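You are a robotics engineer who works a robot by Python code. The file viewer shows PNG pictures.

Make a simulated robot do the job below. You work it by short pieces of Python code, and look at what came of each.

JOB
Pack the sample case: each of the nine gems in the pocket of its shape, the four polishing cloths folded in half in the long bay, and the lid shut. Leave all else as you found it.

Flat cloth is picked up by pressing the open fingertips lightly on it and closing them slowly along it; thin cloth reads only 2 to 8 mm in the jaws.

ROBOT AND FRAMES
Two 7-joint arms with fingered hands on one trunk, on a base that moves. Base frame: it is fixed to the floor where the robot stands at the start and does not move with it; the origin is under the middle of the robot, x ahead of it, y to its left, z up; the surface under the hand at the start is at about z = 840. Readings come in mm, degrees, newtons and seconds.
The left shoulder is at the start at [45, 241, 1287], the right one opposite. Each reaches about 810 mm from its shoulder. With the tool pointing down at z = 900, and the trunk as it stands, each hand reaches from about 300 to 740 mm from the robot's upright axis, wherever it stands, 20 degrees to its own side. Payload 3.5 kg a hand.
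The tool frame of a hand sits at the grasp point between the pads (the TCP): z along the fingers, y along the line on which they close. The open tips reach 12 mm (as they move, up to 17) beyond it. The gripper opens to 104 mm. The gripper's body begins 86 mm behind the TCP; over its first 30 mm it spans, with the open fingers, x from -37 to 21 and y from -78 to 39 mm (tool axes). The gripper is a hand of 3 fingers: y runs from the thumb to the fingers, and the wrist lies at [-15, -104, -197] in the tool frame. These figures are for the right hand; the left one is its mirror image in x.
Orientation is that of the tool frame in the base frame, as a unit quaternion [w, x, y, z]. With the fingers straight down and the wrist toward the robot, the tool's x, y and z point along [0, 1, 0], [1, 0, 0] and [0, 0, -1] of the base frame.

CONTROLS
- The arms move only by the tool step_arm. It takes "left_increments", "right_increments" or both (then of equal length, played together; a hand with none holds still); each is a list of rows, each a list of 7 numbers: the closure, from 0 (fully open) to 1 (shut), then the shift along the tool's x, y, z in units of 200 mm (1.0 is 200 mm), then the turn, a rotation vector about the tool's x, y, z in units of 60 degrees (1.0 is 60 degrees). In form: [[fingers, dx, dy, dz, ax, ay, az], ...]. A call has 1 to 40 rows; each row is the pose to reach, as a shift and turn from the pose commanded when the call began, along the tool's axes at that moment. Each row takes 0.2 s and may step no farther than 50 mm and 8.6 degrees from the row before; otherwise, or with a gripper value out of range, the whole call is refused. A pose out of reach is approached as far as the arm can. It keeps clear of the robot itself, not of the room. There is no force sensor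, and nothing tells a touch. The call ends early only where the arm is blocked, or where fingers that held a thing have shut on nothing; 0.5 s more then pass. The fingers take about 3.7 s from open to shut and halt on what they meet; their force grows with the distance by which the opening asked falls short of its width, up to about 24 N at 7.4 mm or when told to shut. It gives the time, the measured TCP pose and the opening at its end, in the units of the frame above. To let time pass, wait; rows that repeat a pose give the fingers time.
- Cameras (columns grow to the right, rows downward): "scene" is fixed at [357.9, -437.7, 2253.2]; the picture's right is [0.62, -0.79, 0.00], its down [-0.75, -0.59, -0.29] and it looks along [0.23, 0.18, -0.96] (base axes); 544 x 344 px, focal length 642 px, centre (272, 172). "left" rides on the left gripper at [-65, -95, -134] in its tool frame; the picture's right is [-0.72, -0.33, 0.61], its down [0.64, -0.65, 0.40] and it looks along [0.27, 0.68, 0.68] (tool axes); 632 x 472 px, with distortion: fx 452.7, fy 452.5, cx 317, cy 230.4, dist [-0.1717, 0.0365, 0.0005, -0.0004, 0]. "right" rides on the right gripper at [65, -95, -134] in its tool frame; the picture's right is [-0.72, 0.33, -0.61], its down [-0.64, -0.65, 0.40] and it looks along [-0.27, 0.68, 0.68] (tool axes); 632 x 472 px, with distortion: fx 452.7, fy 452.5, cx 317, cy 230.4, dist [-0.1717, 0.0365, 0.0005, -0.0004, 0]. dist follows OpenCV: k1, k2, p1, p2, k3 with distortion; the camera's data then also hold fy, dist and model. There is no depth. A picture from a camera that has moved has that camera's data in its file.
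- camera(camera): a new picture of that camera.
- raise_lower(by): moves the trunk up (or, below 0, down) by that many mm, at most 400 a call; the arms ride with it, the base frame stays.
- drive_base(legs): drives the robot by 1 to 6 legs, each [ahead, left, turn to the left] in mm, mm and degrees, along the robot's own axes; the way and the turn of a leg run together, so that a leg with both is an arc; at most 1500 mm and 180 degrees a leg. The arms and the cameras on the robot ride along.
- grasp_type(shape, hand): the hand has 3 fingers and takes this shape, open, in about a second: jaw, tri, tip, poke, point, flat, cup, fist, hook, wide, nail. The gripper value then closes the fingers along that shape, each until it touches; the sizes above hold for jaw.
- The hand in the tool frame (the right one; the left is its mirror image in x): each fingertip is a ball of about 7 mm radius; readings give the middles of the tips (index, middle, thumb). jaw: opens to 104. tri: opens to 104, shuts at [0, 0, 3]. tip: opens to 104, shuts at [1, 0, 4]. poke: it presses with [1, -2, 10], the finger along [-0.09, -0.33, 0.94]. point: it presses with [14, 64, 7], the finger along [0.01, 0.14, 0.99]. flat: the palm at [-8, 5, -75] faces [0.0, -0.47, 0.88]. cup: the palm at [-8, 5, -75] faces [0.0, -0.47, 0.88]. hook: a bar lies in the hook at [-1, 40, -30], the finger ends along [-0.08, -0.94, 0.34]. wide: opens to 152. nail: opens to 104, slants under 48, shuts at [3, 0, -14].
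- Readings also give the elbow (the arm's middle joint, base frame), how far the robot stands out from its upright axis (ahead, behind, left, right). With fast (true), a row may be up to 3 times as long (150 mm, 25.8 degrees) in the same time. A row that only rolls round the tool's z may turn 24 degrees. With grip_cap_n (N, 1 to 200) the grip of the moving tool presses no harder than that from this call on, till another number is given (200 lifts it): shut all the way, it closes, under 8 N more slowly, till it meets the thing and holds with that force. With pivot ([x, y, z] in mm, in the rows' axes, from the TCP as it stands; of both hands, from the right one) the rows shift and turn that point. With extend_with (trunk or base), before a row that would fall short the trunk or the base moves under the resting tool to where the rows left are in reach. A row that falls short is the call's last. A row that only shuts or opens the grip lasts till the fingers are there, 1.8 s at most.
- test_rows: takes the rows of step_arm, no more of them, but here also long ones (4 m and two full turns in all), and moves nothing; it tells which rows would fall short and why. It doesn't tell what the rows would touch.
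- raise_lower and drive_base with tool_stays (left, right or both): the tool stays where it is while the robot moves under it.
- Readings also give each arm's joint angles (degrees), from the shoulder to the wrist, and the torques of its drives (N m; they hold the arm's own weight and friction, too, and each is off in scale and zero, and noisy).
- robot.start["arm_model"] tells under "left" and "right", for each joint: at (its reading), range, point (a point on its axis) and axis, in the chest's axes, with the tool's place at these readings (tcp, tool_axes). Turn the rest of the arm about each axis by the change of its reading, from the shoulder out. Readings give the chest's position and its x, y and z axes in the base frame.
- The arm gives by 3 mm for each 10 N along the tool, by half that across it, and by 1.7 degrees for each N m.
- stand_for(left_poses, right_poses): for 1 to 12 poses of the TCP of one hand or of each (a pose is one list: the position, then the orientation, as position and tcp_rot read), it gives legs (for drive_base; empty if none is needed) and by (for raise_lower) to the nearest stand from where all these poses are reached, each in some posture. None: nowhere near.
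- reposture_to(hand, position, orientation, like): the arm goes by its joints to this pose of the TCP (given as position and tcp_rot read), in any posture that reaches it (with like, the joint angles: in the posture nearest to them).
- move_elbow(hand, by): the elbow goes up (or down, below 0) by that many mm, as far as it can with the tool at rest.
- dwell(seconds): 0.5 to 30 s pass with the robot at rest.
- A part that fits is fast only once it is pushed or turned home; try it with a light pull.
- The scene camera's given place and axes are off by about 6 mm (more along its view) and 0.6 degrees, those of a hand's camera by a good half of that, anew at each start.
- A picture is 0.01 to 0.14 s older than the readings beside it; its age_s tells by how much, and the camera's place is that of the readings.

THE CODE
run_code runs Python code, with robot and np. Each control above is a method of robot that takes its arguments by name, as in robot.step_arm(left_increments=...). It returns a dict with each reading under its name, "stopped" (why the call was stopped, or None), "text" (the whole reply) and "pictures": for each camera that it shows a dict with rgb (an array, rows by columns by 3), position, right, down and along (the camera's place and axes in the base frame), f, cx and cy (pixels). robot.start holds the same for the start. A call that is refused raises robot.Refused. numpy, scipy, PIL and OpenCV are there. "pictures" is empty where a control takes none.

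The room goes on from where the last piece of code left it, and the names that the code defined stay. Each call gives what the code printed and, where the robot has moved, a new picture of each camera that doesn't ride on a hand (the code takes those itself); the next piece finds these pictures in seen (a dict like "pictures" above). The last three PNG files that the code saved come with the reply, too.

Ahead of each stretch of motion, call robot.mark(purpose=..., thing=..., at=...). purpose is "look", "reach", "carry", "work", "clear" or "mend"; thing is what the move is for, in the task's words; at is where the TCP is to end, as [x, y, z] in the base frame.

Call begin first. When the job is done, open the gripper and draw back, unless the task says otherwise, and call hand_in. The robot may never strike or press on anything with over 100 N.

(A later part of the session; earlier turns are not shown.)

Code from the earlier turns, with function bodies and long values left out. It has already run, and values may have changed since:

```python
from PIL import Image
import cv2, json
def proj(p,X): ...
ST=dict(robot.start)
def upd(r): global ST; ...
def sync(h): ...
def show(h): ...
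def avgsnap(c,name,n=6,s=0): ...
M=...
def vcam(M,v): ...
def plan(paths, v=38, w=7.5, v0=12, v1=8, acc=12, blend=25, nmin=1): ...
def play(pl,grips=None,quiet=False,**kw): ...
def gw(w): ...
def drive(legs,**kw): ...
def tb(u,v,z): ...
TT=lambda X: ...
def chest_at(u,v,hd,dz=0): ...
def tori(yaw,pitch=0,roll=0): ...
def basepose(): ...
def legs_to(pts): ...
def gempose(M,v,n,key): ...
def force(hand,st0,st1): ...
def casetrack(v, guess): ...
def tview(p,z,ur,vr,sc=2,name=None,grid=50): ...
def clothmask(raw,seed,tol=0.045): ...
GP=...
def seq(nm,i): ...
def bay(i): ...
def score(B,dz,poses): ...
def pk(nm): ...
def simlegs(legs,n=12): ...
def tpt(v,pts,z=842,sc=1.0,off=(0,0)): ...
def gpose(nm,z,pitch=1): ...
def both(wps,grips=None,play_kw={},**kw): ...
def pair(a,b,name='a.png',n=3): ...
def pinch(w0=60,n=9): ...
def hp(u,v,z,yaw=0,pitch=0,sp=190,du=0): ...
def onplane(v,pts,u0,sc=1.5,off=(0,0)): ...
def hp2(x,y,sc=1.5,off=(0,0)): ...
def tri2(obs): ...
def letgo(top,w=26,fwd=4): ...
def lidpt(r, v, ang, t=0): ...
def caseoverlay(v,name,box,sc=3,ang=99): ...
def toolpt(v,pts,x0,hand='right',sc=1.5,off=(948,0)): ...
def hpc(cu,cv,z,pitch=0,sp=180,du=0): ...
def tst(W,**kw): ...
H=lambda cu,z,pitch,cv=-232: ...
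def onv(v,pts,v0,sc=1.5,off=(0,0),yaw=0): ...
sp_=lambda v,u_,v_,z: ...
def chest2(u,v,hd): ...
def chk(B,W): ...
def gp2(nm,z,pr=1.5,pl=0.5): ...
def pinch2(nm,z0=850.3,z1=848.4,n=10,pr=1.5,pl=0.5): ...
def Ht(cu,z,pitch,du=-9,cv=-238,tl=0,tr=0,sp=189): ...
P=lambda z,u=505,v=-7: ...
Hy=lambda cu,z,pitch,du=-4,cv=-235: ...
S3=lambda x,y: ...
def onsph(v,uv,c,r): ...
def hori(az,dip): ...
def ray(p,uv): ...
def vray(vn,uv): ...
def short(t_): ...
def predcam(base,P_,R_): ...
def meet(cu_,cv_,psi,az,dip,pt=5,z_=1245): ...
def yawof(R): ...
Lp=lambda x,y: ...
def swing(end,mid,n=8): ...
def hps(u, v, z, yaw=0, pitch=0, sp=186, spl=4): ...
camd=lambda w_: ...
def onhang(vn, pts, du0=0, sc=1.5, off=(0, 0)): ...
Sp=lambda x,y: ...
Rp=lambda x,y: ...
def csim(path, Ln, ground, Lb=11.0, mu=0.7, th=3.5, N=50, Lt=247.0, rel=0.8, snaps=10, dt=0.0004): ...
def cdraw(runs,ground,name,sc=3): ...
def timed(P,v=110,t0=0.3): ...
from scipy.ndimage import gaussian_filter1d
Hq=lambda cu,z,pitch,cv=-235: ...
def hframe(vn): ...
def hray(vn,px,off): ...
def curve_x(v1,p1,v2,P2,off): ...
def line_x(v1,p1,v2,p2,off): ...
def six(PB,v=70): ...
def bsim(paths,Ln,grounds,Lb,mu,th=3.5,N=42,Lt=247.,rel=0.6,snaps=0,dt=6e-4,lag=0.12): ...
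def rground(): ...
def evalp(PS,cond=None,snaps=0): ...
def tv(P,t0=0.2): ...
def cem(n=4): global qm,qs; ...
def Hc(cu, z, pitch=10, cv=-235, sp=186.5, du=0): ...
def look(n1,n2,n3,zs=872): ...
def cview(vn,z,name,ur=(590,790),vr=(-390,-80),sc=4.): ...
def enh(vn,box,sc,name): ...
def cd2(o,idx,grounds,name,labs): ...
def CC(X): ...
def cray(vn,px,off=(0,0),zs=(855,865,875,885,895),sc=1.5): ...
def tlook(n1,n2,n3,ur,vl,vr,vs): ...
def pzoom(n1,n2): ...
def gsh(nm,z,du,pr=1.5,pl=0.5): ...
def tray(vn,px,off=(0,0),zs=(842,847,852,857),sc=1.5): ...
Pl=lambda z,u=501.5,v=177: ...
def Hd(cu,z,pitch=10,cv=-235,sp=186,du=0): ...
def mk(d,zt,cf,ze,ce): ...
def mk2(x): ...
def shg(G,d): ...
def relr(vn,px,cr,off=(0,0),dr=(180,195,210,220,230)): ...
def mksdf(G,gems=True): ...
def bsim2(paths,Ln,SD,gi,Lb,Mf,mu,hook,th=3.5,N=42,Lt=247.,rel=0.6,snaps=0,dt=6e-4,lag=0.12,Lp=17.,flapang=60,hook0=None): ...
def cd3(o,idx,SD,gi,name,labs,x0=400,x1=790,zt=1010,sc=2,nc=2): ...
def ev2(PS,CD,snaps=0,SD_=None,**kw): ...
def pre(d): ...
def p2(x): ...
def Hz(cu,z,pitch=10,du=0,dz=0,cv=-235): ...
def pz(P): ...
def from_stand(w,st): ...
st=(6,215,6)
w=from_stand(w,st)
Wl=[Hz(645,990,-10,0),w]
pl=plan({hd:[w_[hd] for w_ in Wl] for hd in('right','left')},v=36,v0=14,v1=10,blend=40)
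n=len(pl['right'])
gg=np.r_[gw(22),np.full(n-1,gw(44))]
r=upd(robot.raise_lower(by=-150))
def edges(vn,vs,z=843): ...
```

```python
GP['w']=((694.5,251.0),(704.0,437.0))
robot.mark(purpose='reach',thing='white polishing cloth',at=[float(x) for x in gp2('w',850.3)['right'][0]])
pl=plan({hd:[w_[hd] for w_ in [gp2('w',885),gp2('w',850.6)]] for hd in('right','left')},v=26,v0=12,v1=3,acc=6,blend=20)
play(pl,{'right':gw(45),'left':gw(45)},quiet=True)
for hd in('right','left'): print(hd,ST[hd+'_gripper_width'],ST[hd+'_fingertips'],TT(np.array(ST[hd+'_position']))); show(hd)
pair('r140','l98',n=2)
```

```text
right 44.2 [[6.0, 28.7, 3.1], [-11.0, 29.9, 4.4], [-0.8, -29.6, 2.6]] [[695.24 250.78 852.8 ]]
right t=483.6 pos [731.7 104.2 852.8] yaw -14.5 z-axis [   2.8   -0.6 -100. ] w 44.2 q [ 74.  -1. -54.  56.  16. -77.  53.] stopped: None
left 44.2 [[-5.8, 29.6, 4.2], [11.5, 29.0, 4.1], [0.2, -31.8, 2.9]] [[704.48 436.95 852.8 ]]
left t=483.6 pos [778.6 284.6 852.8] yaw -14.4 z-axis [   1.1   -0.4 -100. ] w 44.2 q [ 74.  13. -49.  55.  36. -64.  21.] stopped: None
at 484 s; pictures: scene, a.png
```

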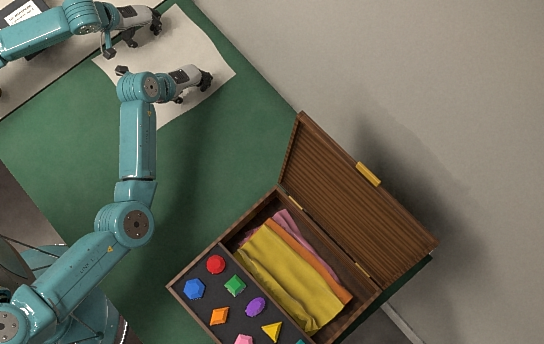

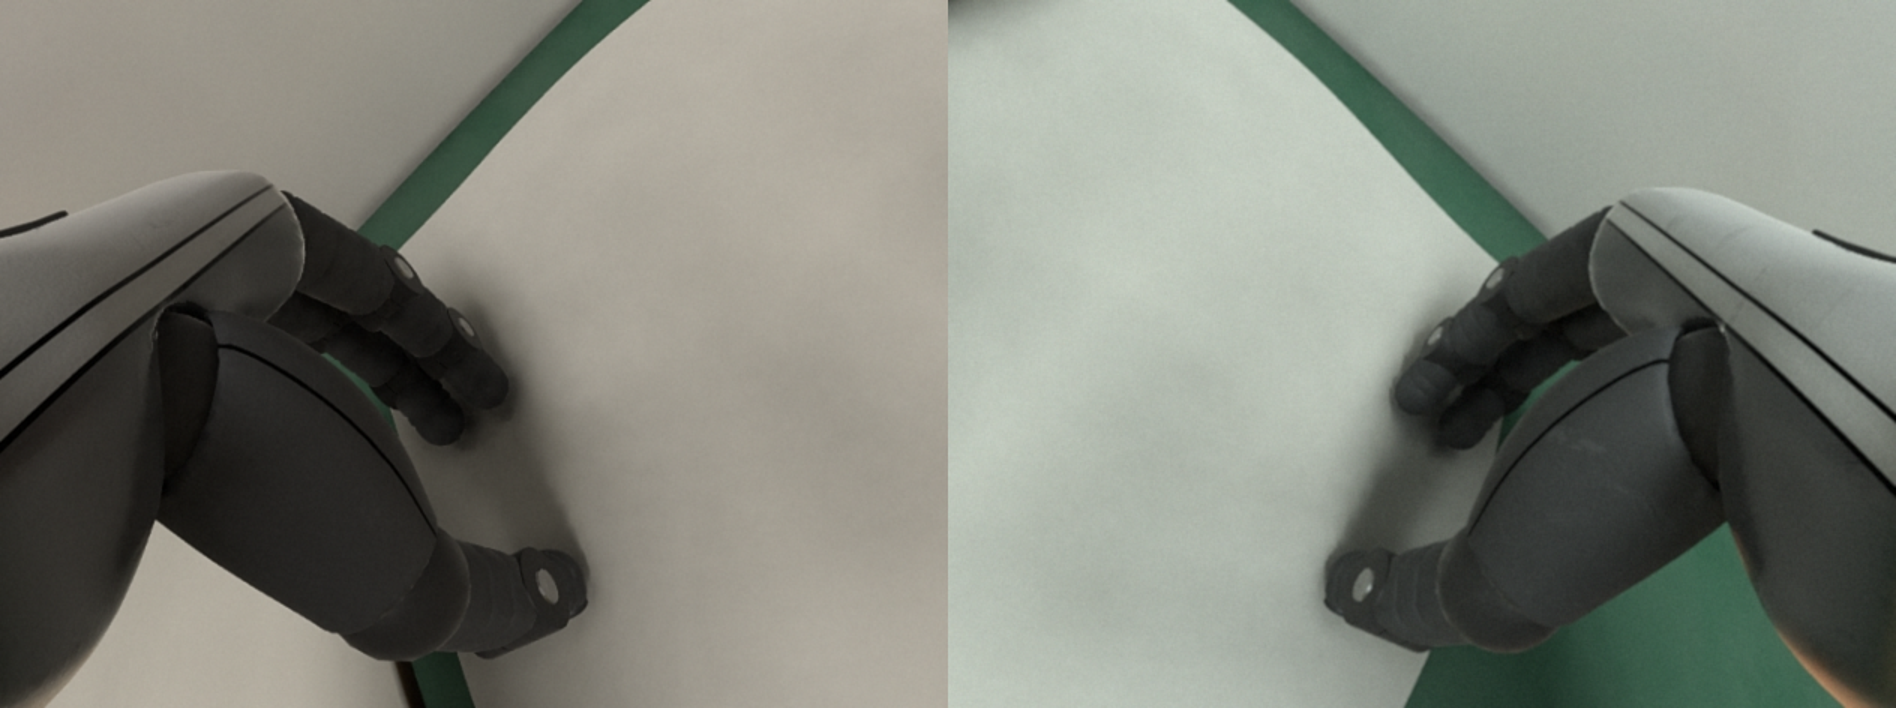

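```python
robot.mark(purpose='reach',thing='white polishing cloth (pinch on its centre line)',at=[float(x) for x in gp2('w',848.4)['right'][0]])
pinch2('w',z0=850.6)
tlook('r141','l99','s99',(620,830),(370,490),(200,320),(200,500))
for vn in('l99','r141','s99'): print(vn,edges(vn,(240,251,270,300,343,380,420,437)))
```

```text
right [731.3, 103.9, 850.5] 0.0 [[6.7, -3.2, 2.4], [-9.9, -5.0, 1.1], [-1.2, -8.4, 1.1]]
left [778.5, 283.8, 851.2] 0.0 [[-6.3, -2.6, 2.1], [10.7, 7.1, 2.1], [3.5, -6.2, -0.3]]
l99 [(240, None, None), (251, None, None), (270, None, None), (300, None, None), (343, None, 822.5), (380, None, 819.25), (420, None, 813.0), (437, None, 811.25)]
r141 [(240, None, 806.75), (251, None, 806.25), (270, None, 806.25), (300, None, 809.0), (343, None, 813.25), (380, None, None), (420, None, None), (437, None, None)]
s99 [(240, 580.75, 806.0), (251, 536.5, 805.75), (270, 550.5, 806.25), (300, 573.5, 809.0), (343, 594.0, 813.5), (380, 591.75, 810.25), (420, 598.25, 804.25), (437, 598.5, 802.25)]
at 488 s; pictures: scene, a.png, z1.png, z2.png
```

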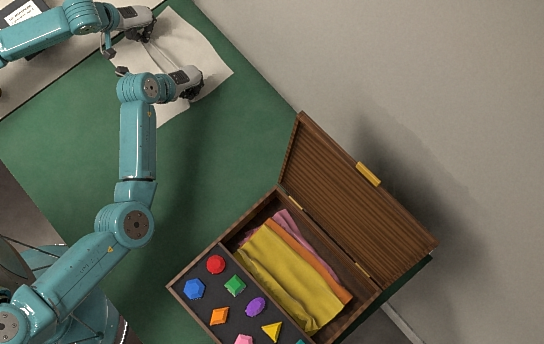

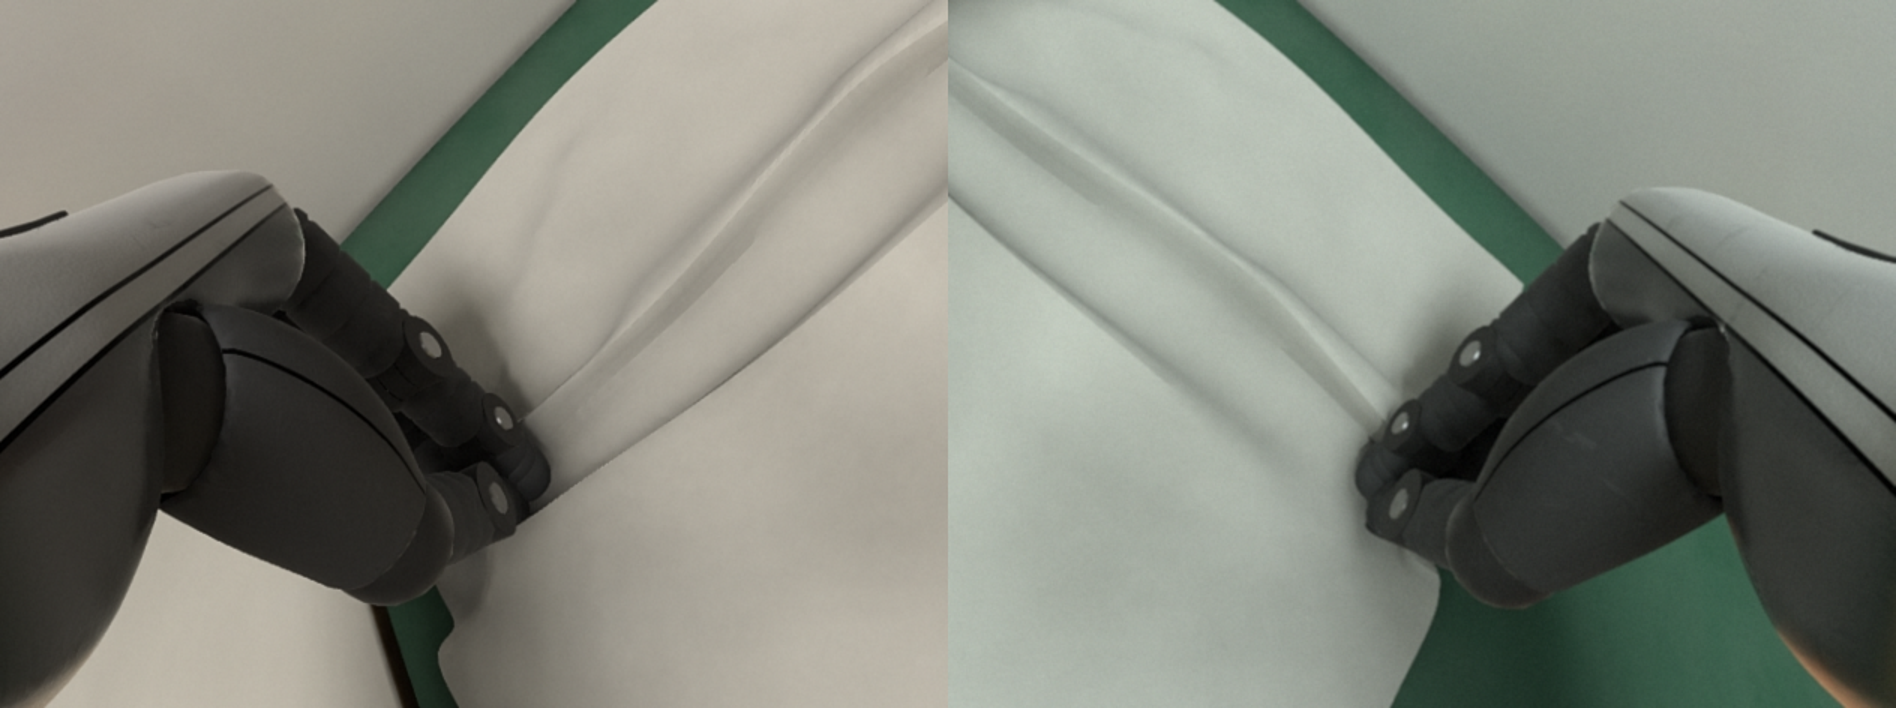

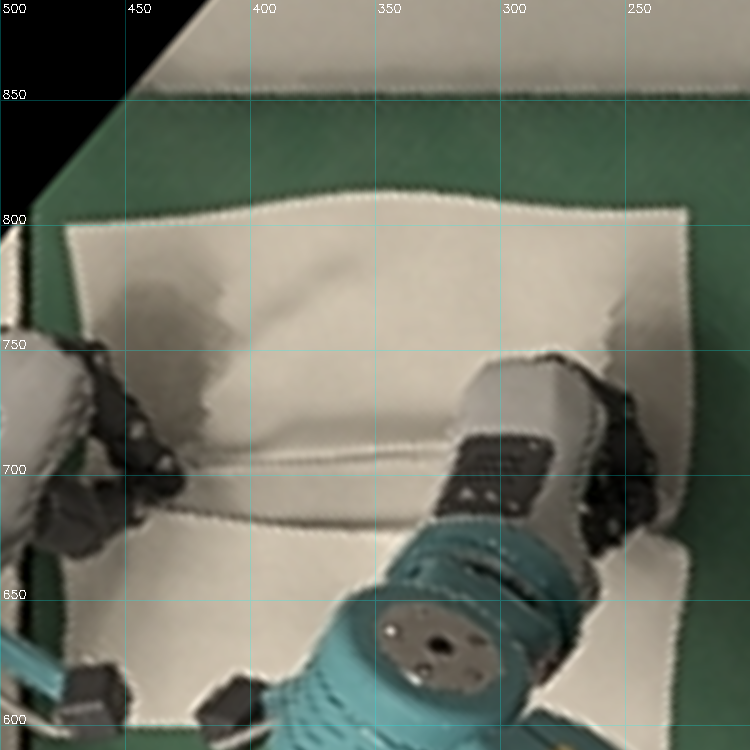

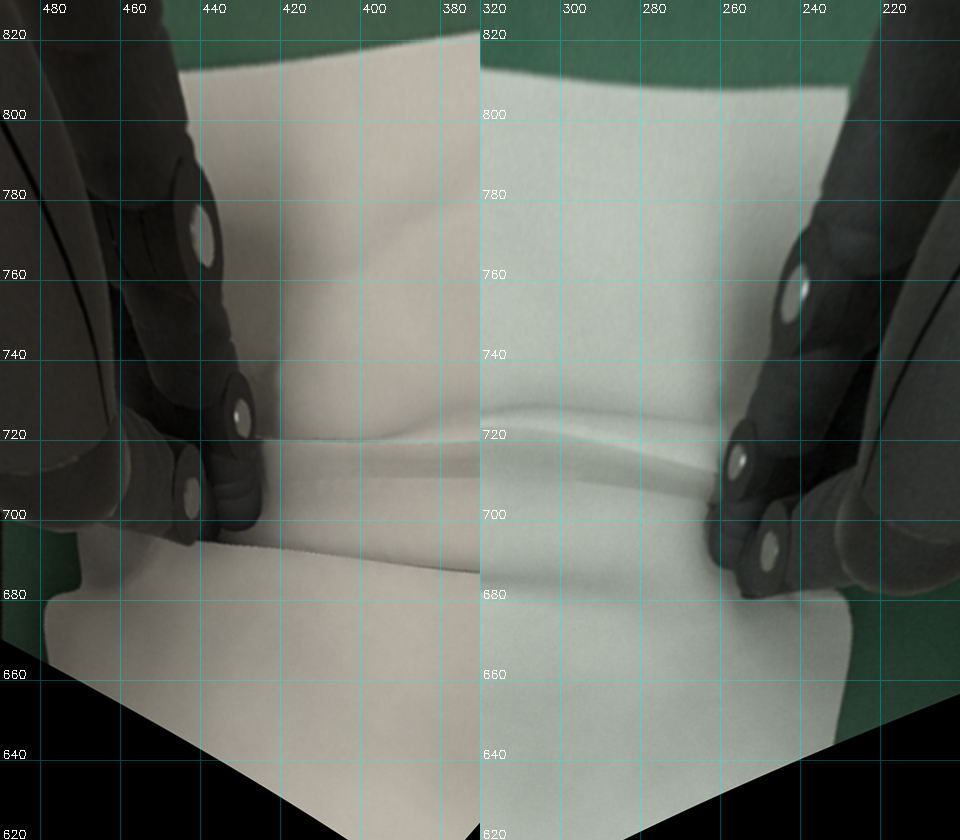

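```python
enh('l99',(250,210,490,440),5,'z1.png'); enh('r141',(140,210,380,440),5,'z2.png')
a_=np.hstack([np.array(Image.open('z1.png')),np.array(Image.open('z2.png'))]); Image.fromarray(a_).resize((1920,920),Image.LANCZOS).save('z1.png')
tview(vcam(M,'s99'),843,(560,830),(200,500),4,'z2.png',grid=20)
```

```text
at 488 s; pictures: z1.png, z2.png
```

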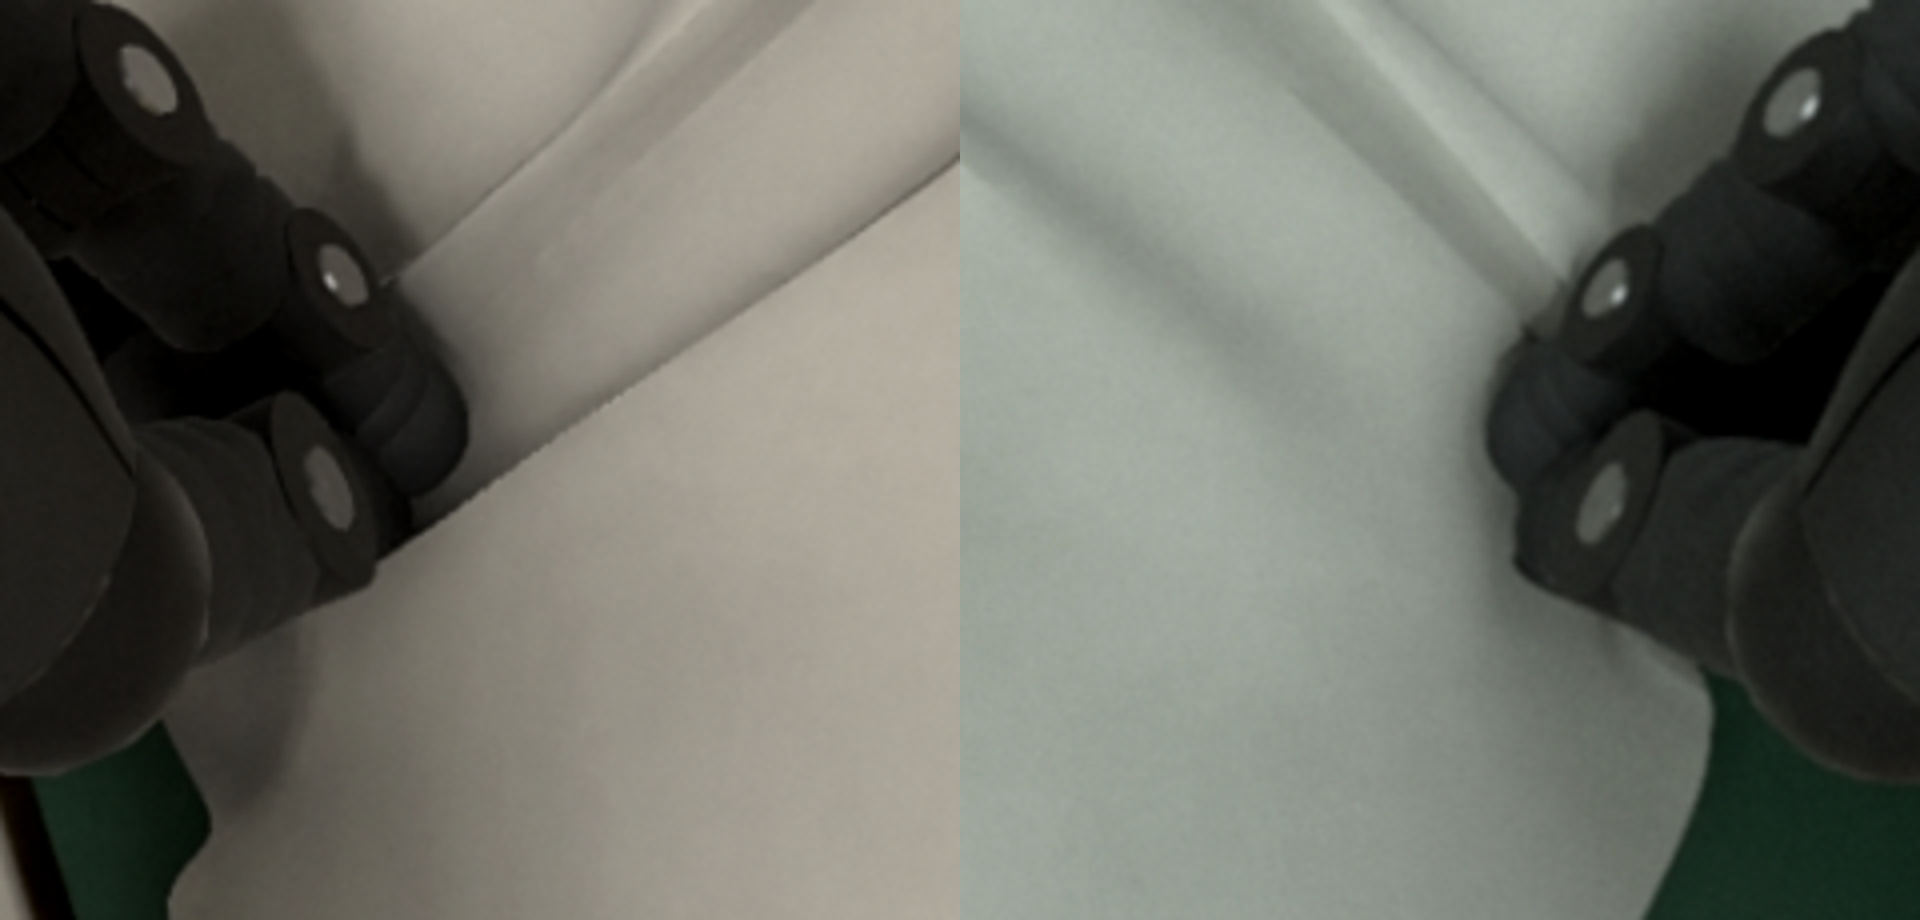

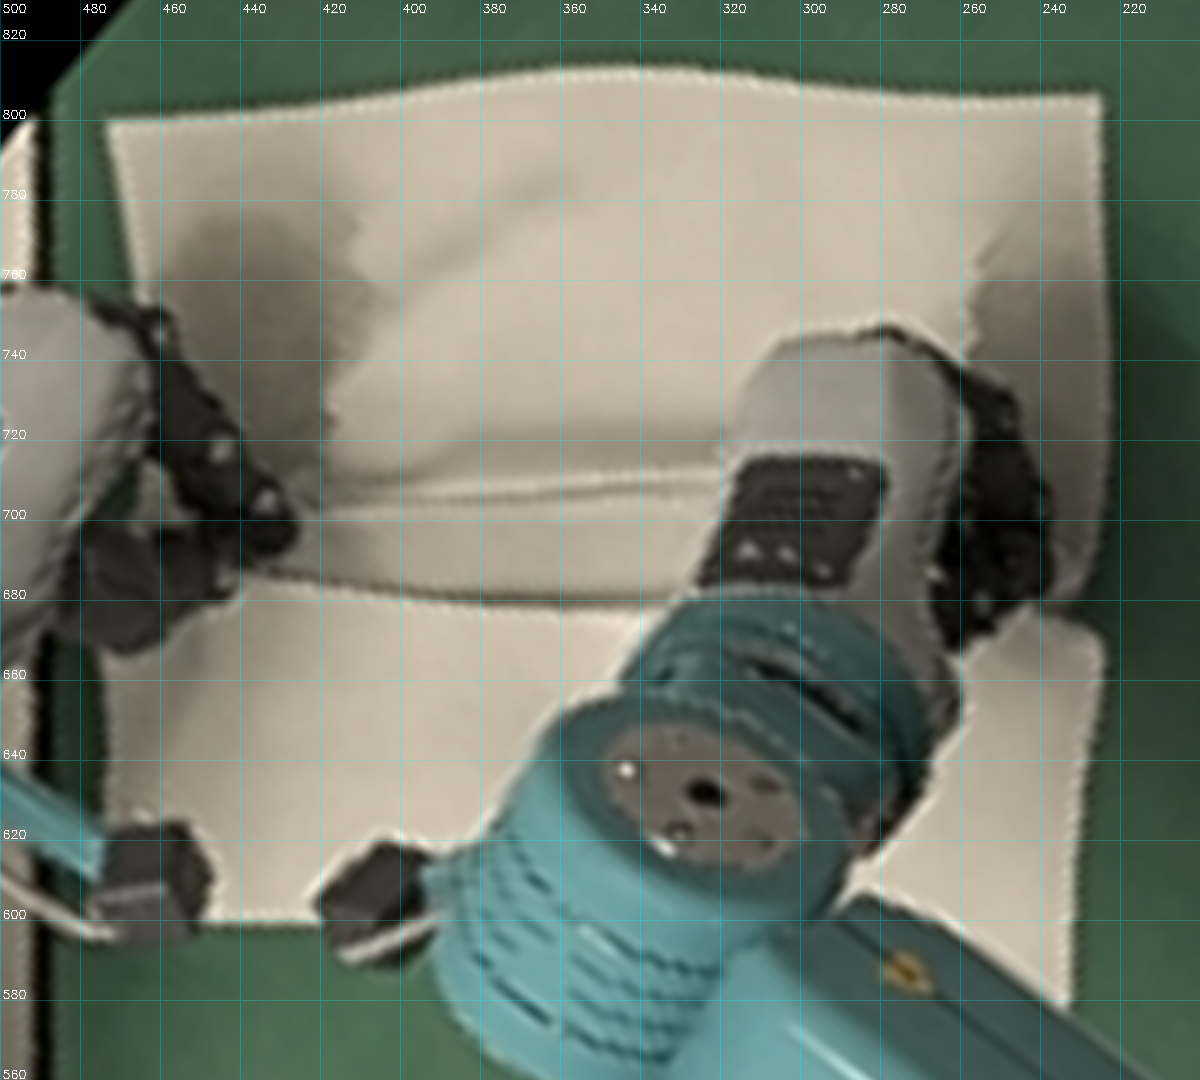

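```python
robot.mark(purpose='mend',thing='white polishing cloth (pinch rode over)',at=[float(x) for x in gp2('w',875)['right'][0]])
r=both([gp2('w',875)],play_kw=dict(quiet=True),v=10,v0=5,v1=5,acc=4)
for hd in('right','left'): print(hd,ST[hd+'_gripper_width'],ST[hd+'_fingertips'])
tlook('r142','l100','s100',(620,830),(370,490),(200,320),(200,500))
```

```text
right 2.9 [[6.0, 0.8, 2.8], [-10.7, 2.2, 3.3], [0.3, -10.1, 0.8]]
left 0.0 [[-6.3, -2.6, 2.1], [10.8, 6.4, 3.2], [3.1, -5.7, 0.0]]
at 490 s; pictures: scene, a.png, z1.png, z2.png
```

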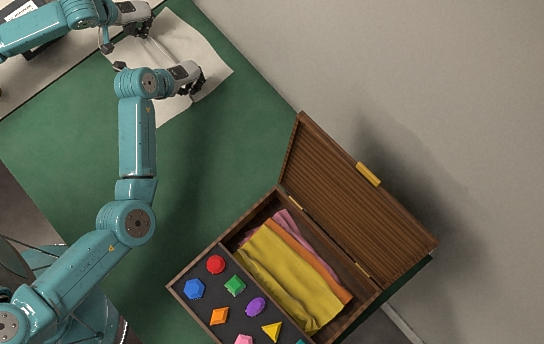

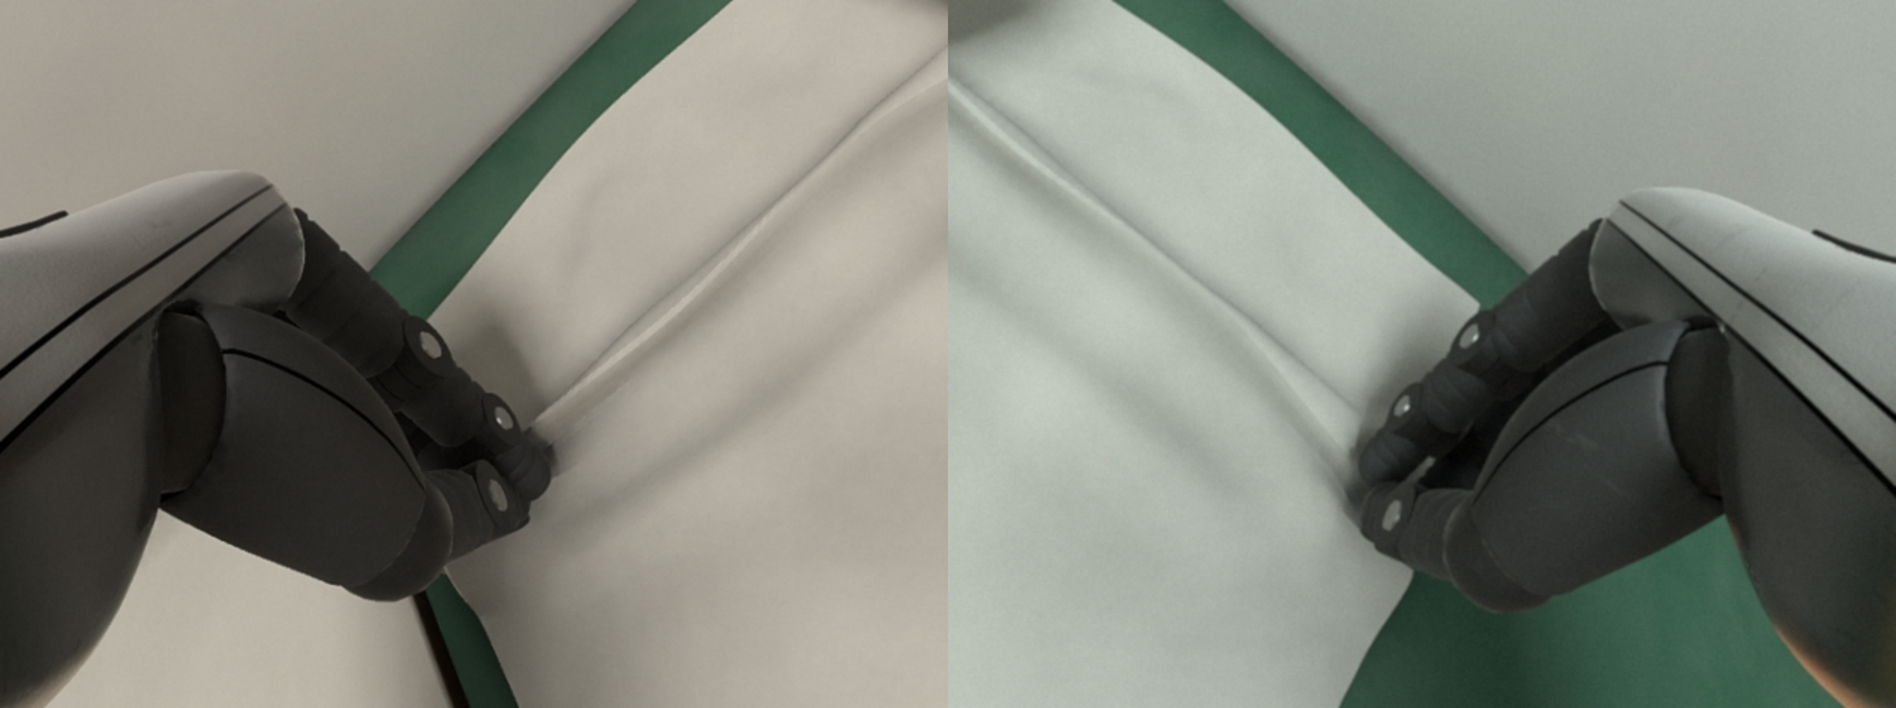

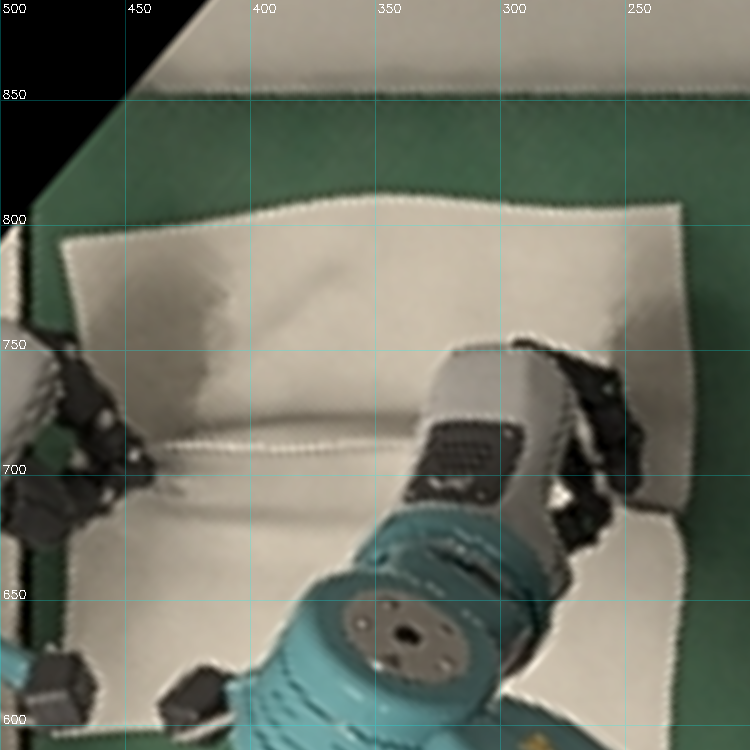

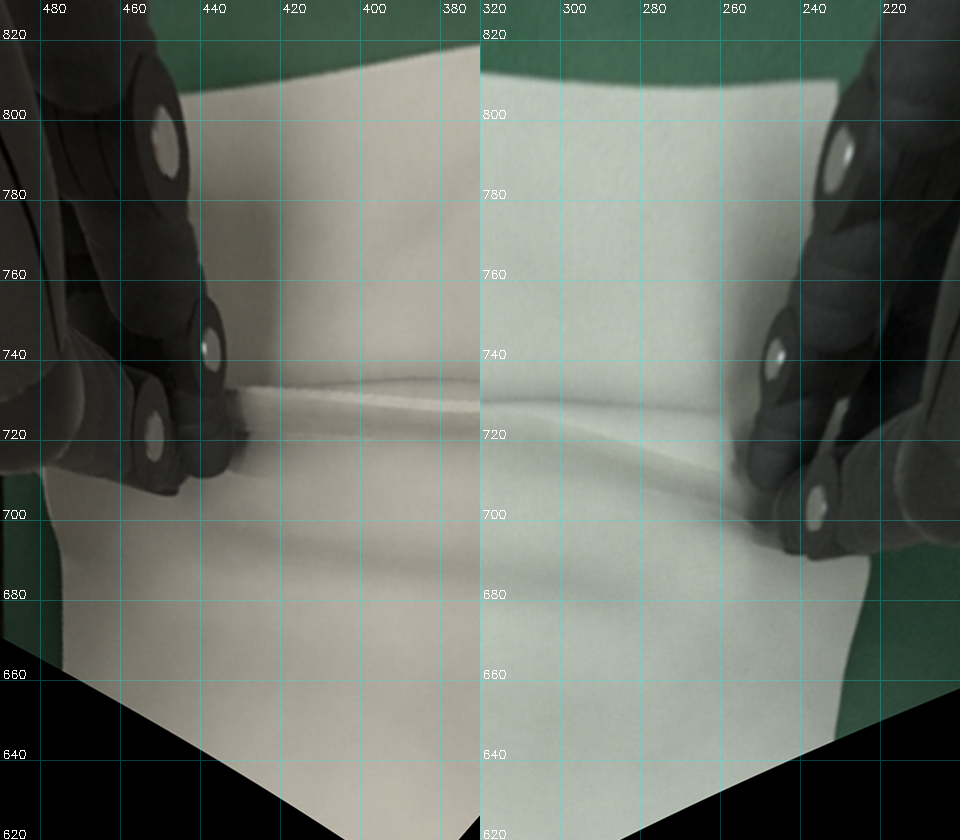

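```python
W=[gsh('w',930,-4),gsh('w',992,-8)]
print(tst(W)[1][:100])
robot.mark(purpose='carry',thing='white polishing cloth',at=[float(x) for x in W[-1]['right'][0]])
r=both(W,play_kw=dict(quiet=True),v=18,v0=6,v1=6,acc=4)
for hd in('right','left'): print(hd,ST[hd+'_gripper_width'],ST[hd+'_fingertips'])
pair('r143','l101',n=3); avgsnap('scene','s101',4); enh('s101',(60,0,260,150),7,'z1.png')
```

```text
every row is in reach
left fingertips at the last pose, as now bent (base frame): [[766.0, 281.0, 98
right 0.0 [[6.2, 3.3, 3.9], [-10.7, 2.2, 3.3], [0.0, -6.0, 1.9]]
left 0.0 [[-6.3, -2.6, 2.1], [10.8, 6.4, 3.2], [3.1, -5.7, 0.0]]
at 493 s; pictures: scene, a.png, z1.png
```

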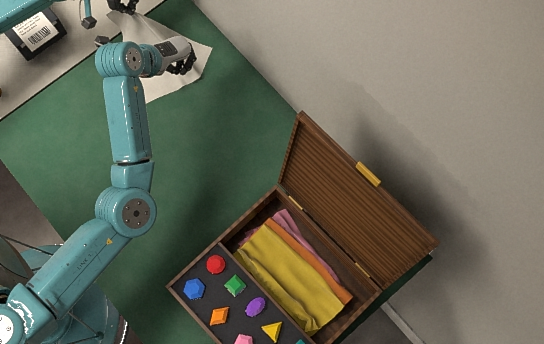

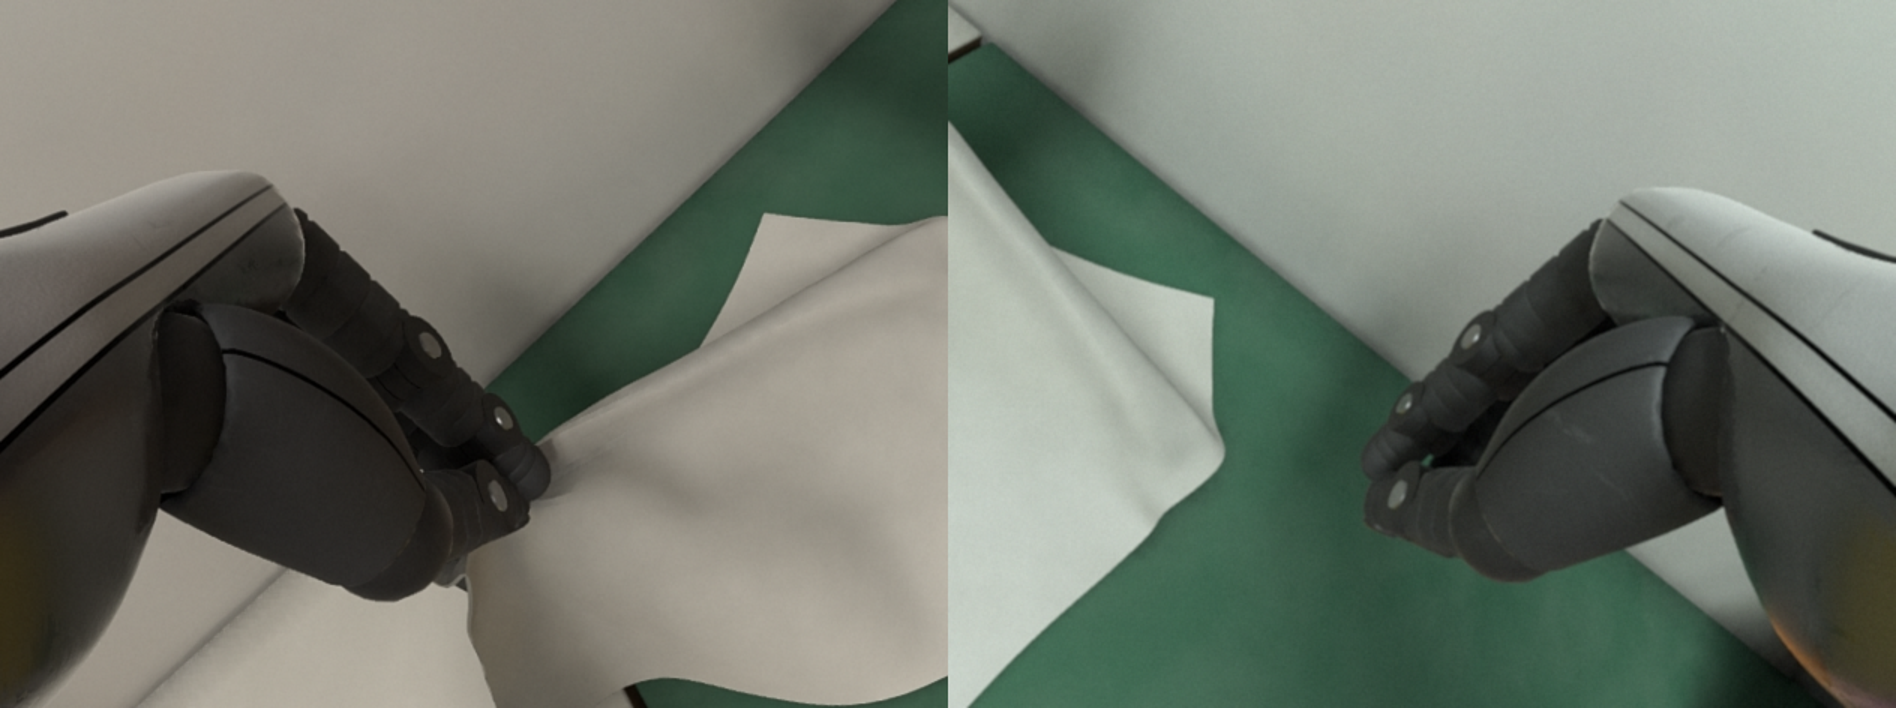

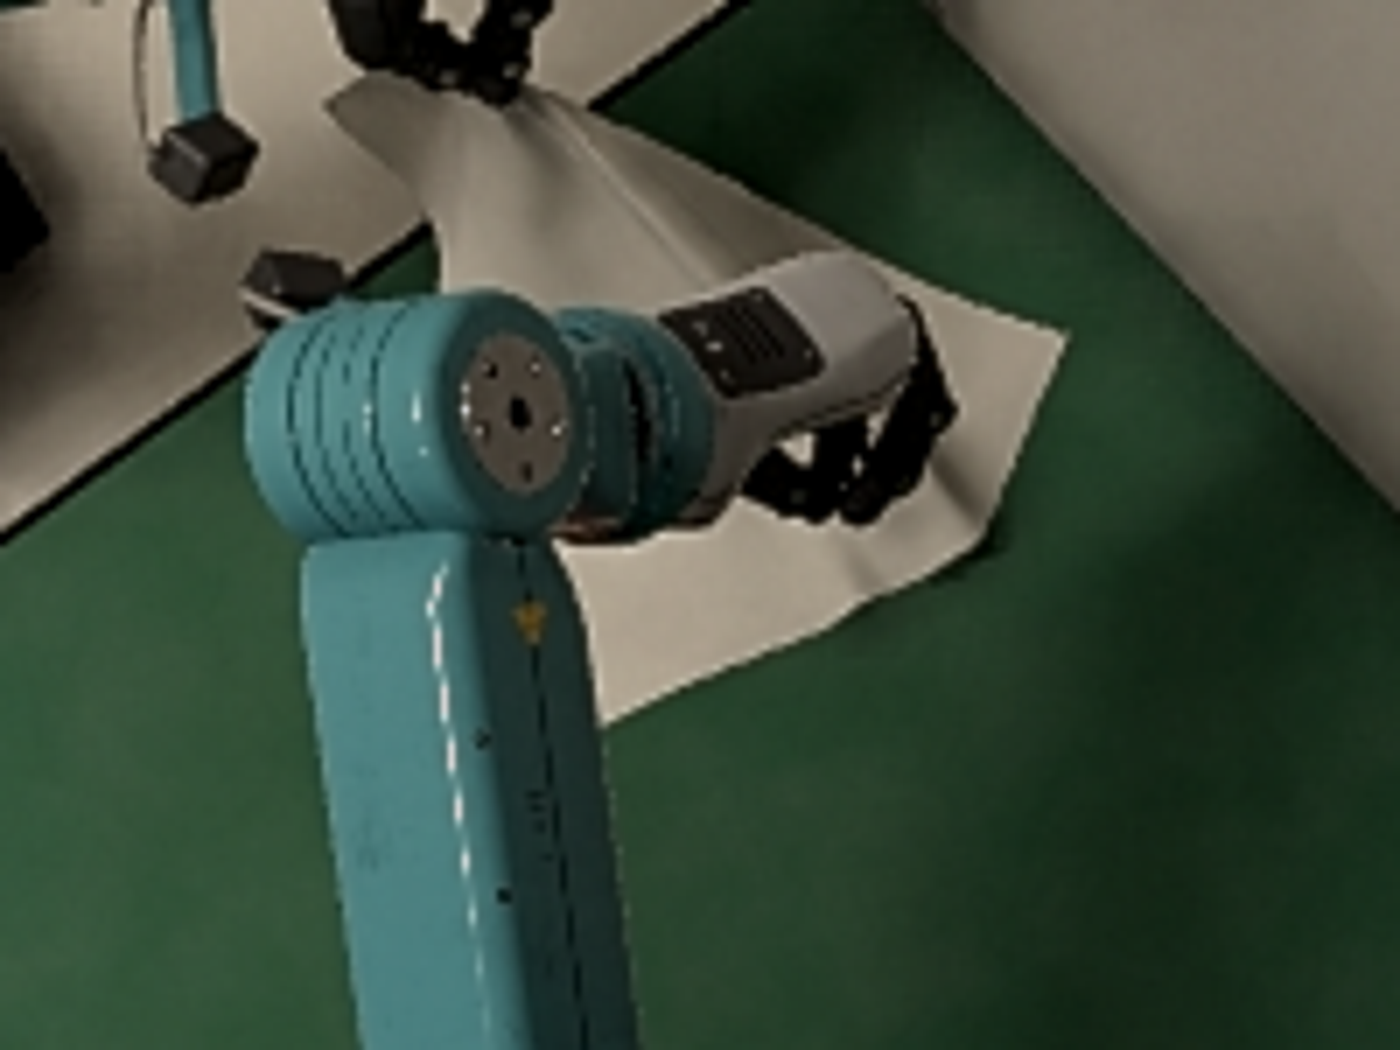

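```python
def rp(px): return (np.array(px,float)-[948,0]+0.5)/1.5-0.5
def lp(px): return (np.array(px,float)+0.5)/1.5-0.5
def sp_(px,o=(60,0),sc=7): return (np.array(px,float)+0.5)/sc-0.5+o
print('F',tri2([('r143',rp((1213,297))),('s101',sp_((1070,333)))]),tri2([('r143',rp((1213,297))),('l101',lp((764,213)))]))
print('C',tri2([('r143',rp((1224,452))),('s101',sp_((985,537)))]))
print('w',tri2([('r143',rp((1160,520))),('s101',sp_((862,603)))]))
print(tpt('r143',[(1213,297),(1212,400),(1224,452),(1160,520),(1135,550),(1050,622),(968,706)],z=843,sc=1.5,off=(948,0)).tolist())
print(tpt('s101',[sp_(p_) for p_ in [(1070,333),(985,537),(862,603),(820,632),(700,680),(605,722)]],z=843).tolist())
tview(vcam(M,'r143'),850,(560,830),(230,440),4,'z1.png',grid=20); a_=np.array(Image.open('z1.png')); tview(vcam(M,'s101'),850,(560,830),(230,440),4,'z1.png',grid=20)
Image.fromarray(np.hstack([a_,np.array(Image.open('z1.png'))])).save('z1.png')
enh('r143',(0,60,260,472),3,'z2.png')
```

```text
F (array([811.5, 312.2, 841.5]), [np.float64(1.3), np.float64(1.3)]) (array([788.2, 314.1, 874.5]), [np.float64(1.2), np.float64(1.2)])
C (array([739.2, 267.9, 848.1]), [np.float64(1.6), np.float64(1.6)])
w (array([694. , 276.4, 848.7]), [np.float64(3.7), np.float64(3.7)])
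[[811.5, 313.1], [762.5, 284.9], [743.7, 267.4], [700.0, 276.4], [683.6, 278.9], [643.1, 292.5], [604.9, 301.3]]
[[810.2, 310.4], [738.9, 269.2], [691.5, 277.4], [674.0, 278.3], [632.0, 290.9], [598.2, 299.7]]
at 493 s; pictures: z1.png, z2.png
```

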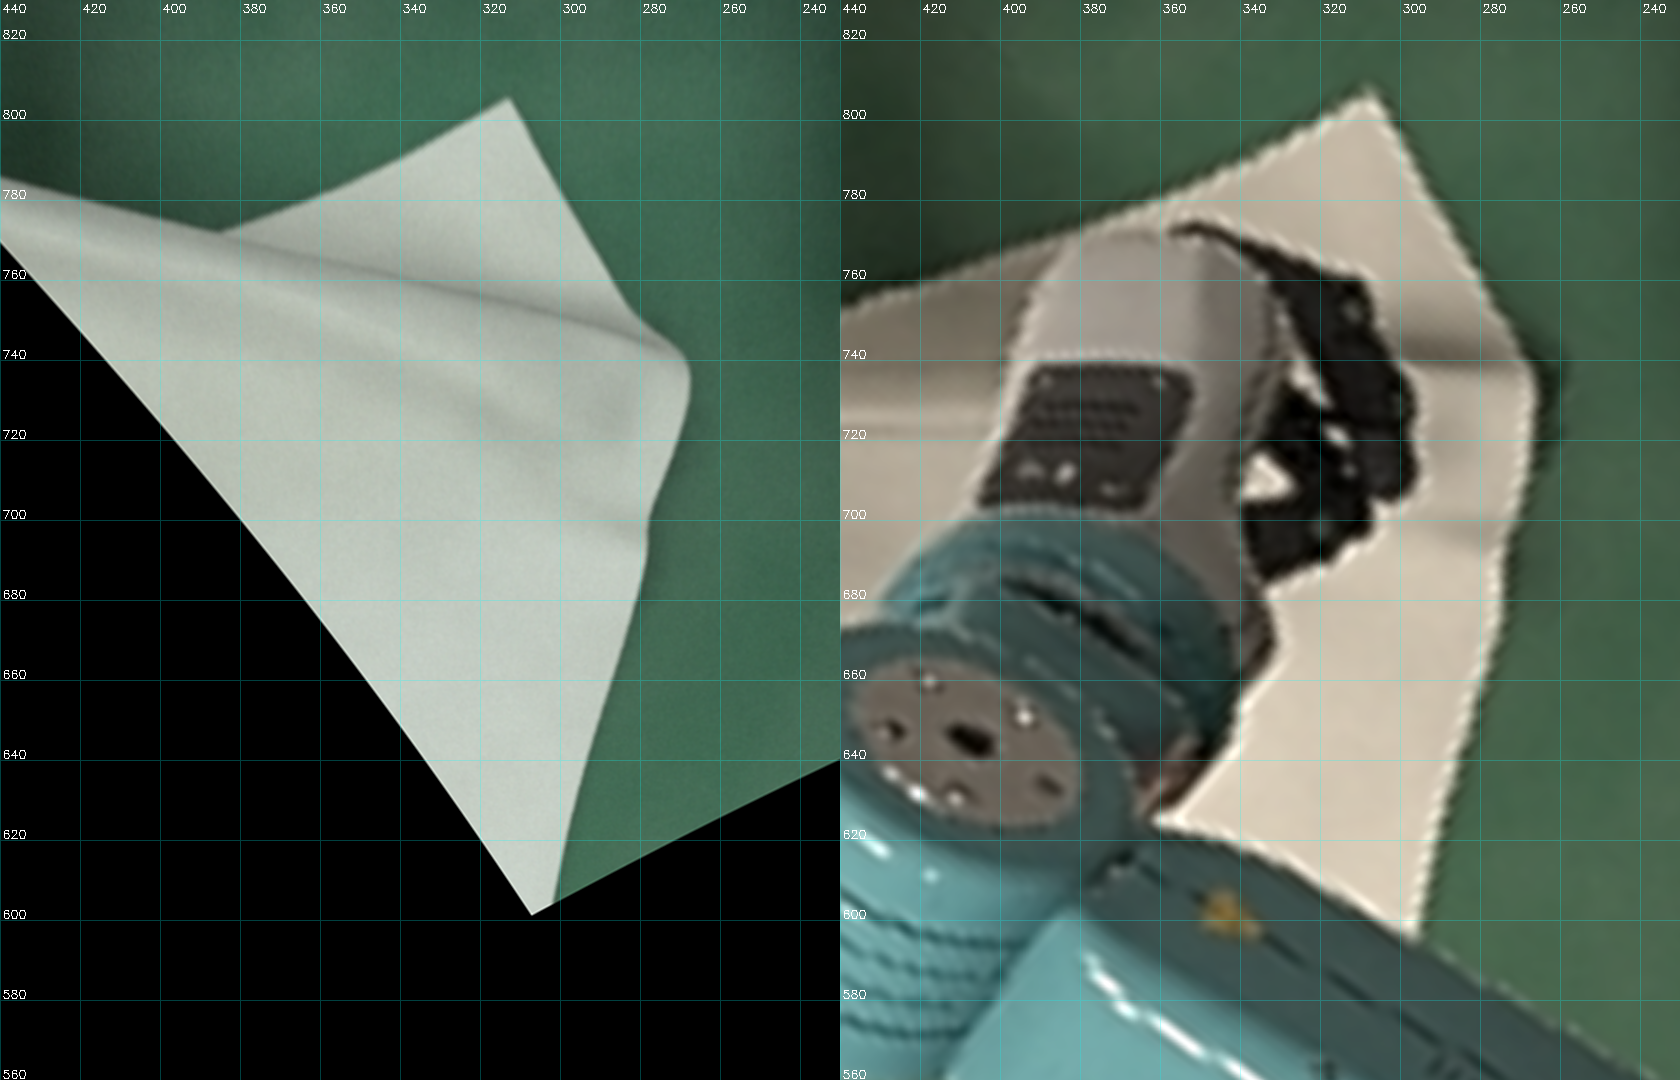

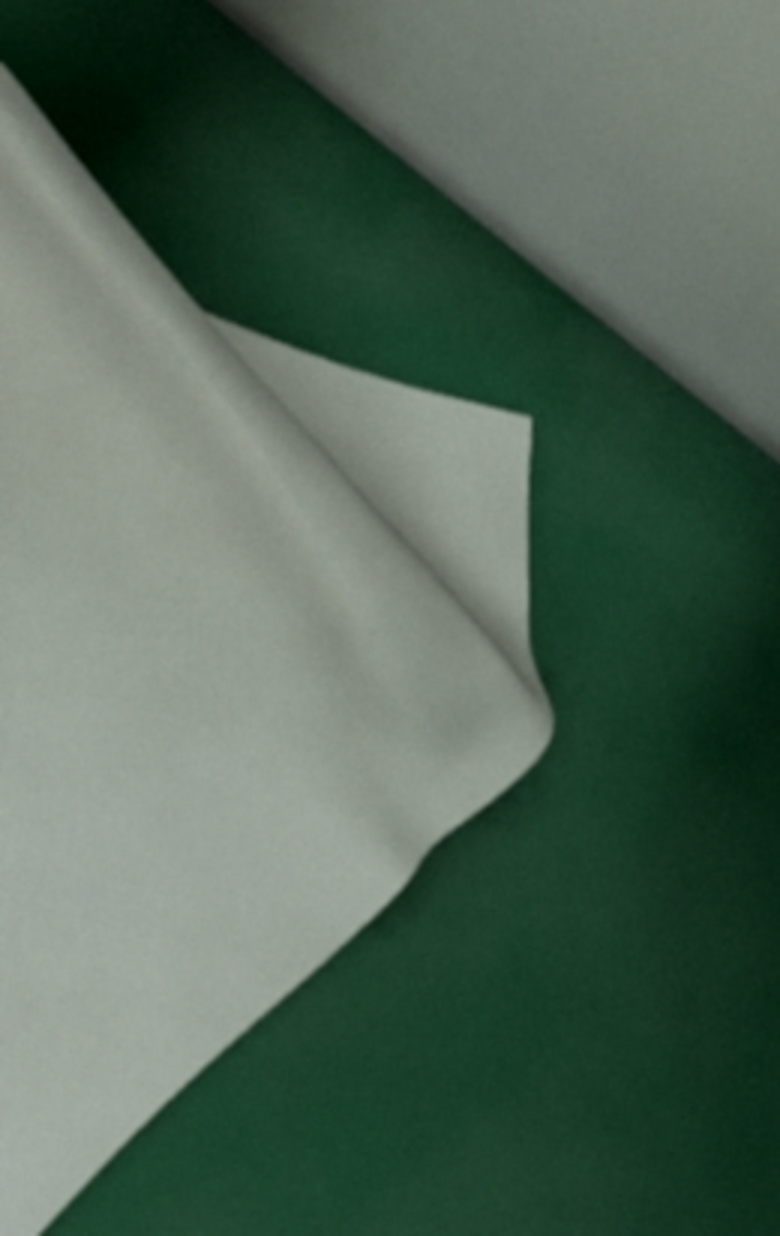

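```python
Wm=[{'right':(tb(690,296,925),tori(0,1.5)),'left':(tb(694,478,930),tori(-2,0.5))}]
print(tst(Wm)[1][:100])
robot.mark(purpose='mend',thing='white polishing cloth (right pinch slipped)',at=[float(x) for x in Wm[-1]['right'][0]])
pl=plan({hd:[w_[hd] for w_ in Wm] for hd in('right','left')},v=14,v0=8,v1=6,acc=4,nmin=8)
play(pl,{'right':gw(47)},quiet=True)
for hd in('right','left'): print(hd,ST[hd+'_gripper_width'],ST[hd+'_fingertips'])
pair('r144','l102',n=3); avgsnap('scene','s102',4)
tview(vcam(M,'r144'),845,(560,830),(230,440),4,'z1.png',grid=20); a_=np.array(Image.open('z1.png')); tview(vcam(M,'s102'),845,(560,830),(230,440),4,'z1.png',grid=20)
Image.fromarray(np.hstack([a_,np.array(Image.open('z1.png'))])).save('z1.png')
```

```text
every row is in reach
left fingertips at the last pose, as now bent (base frame): [[773.0, 322.0, 92
right 46.4 [[4.9, 31.1, 4.2], [-10.7, 29.3, 3.1], [-0.3, -31.5, 2.8]]
left 0.0 [[-6.3, -2.6, 2.1], [10.8, 6.4, 3.2], [3.1, -5.7, 0.0]]
at 495 s; pictures: scene, a.png, z1.png
```

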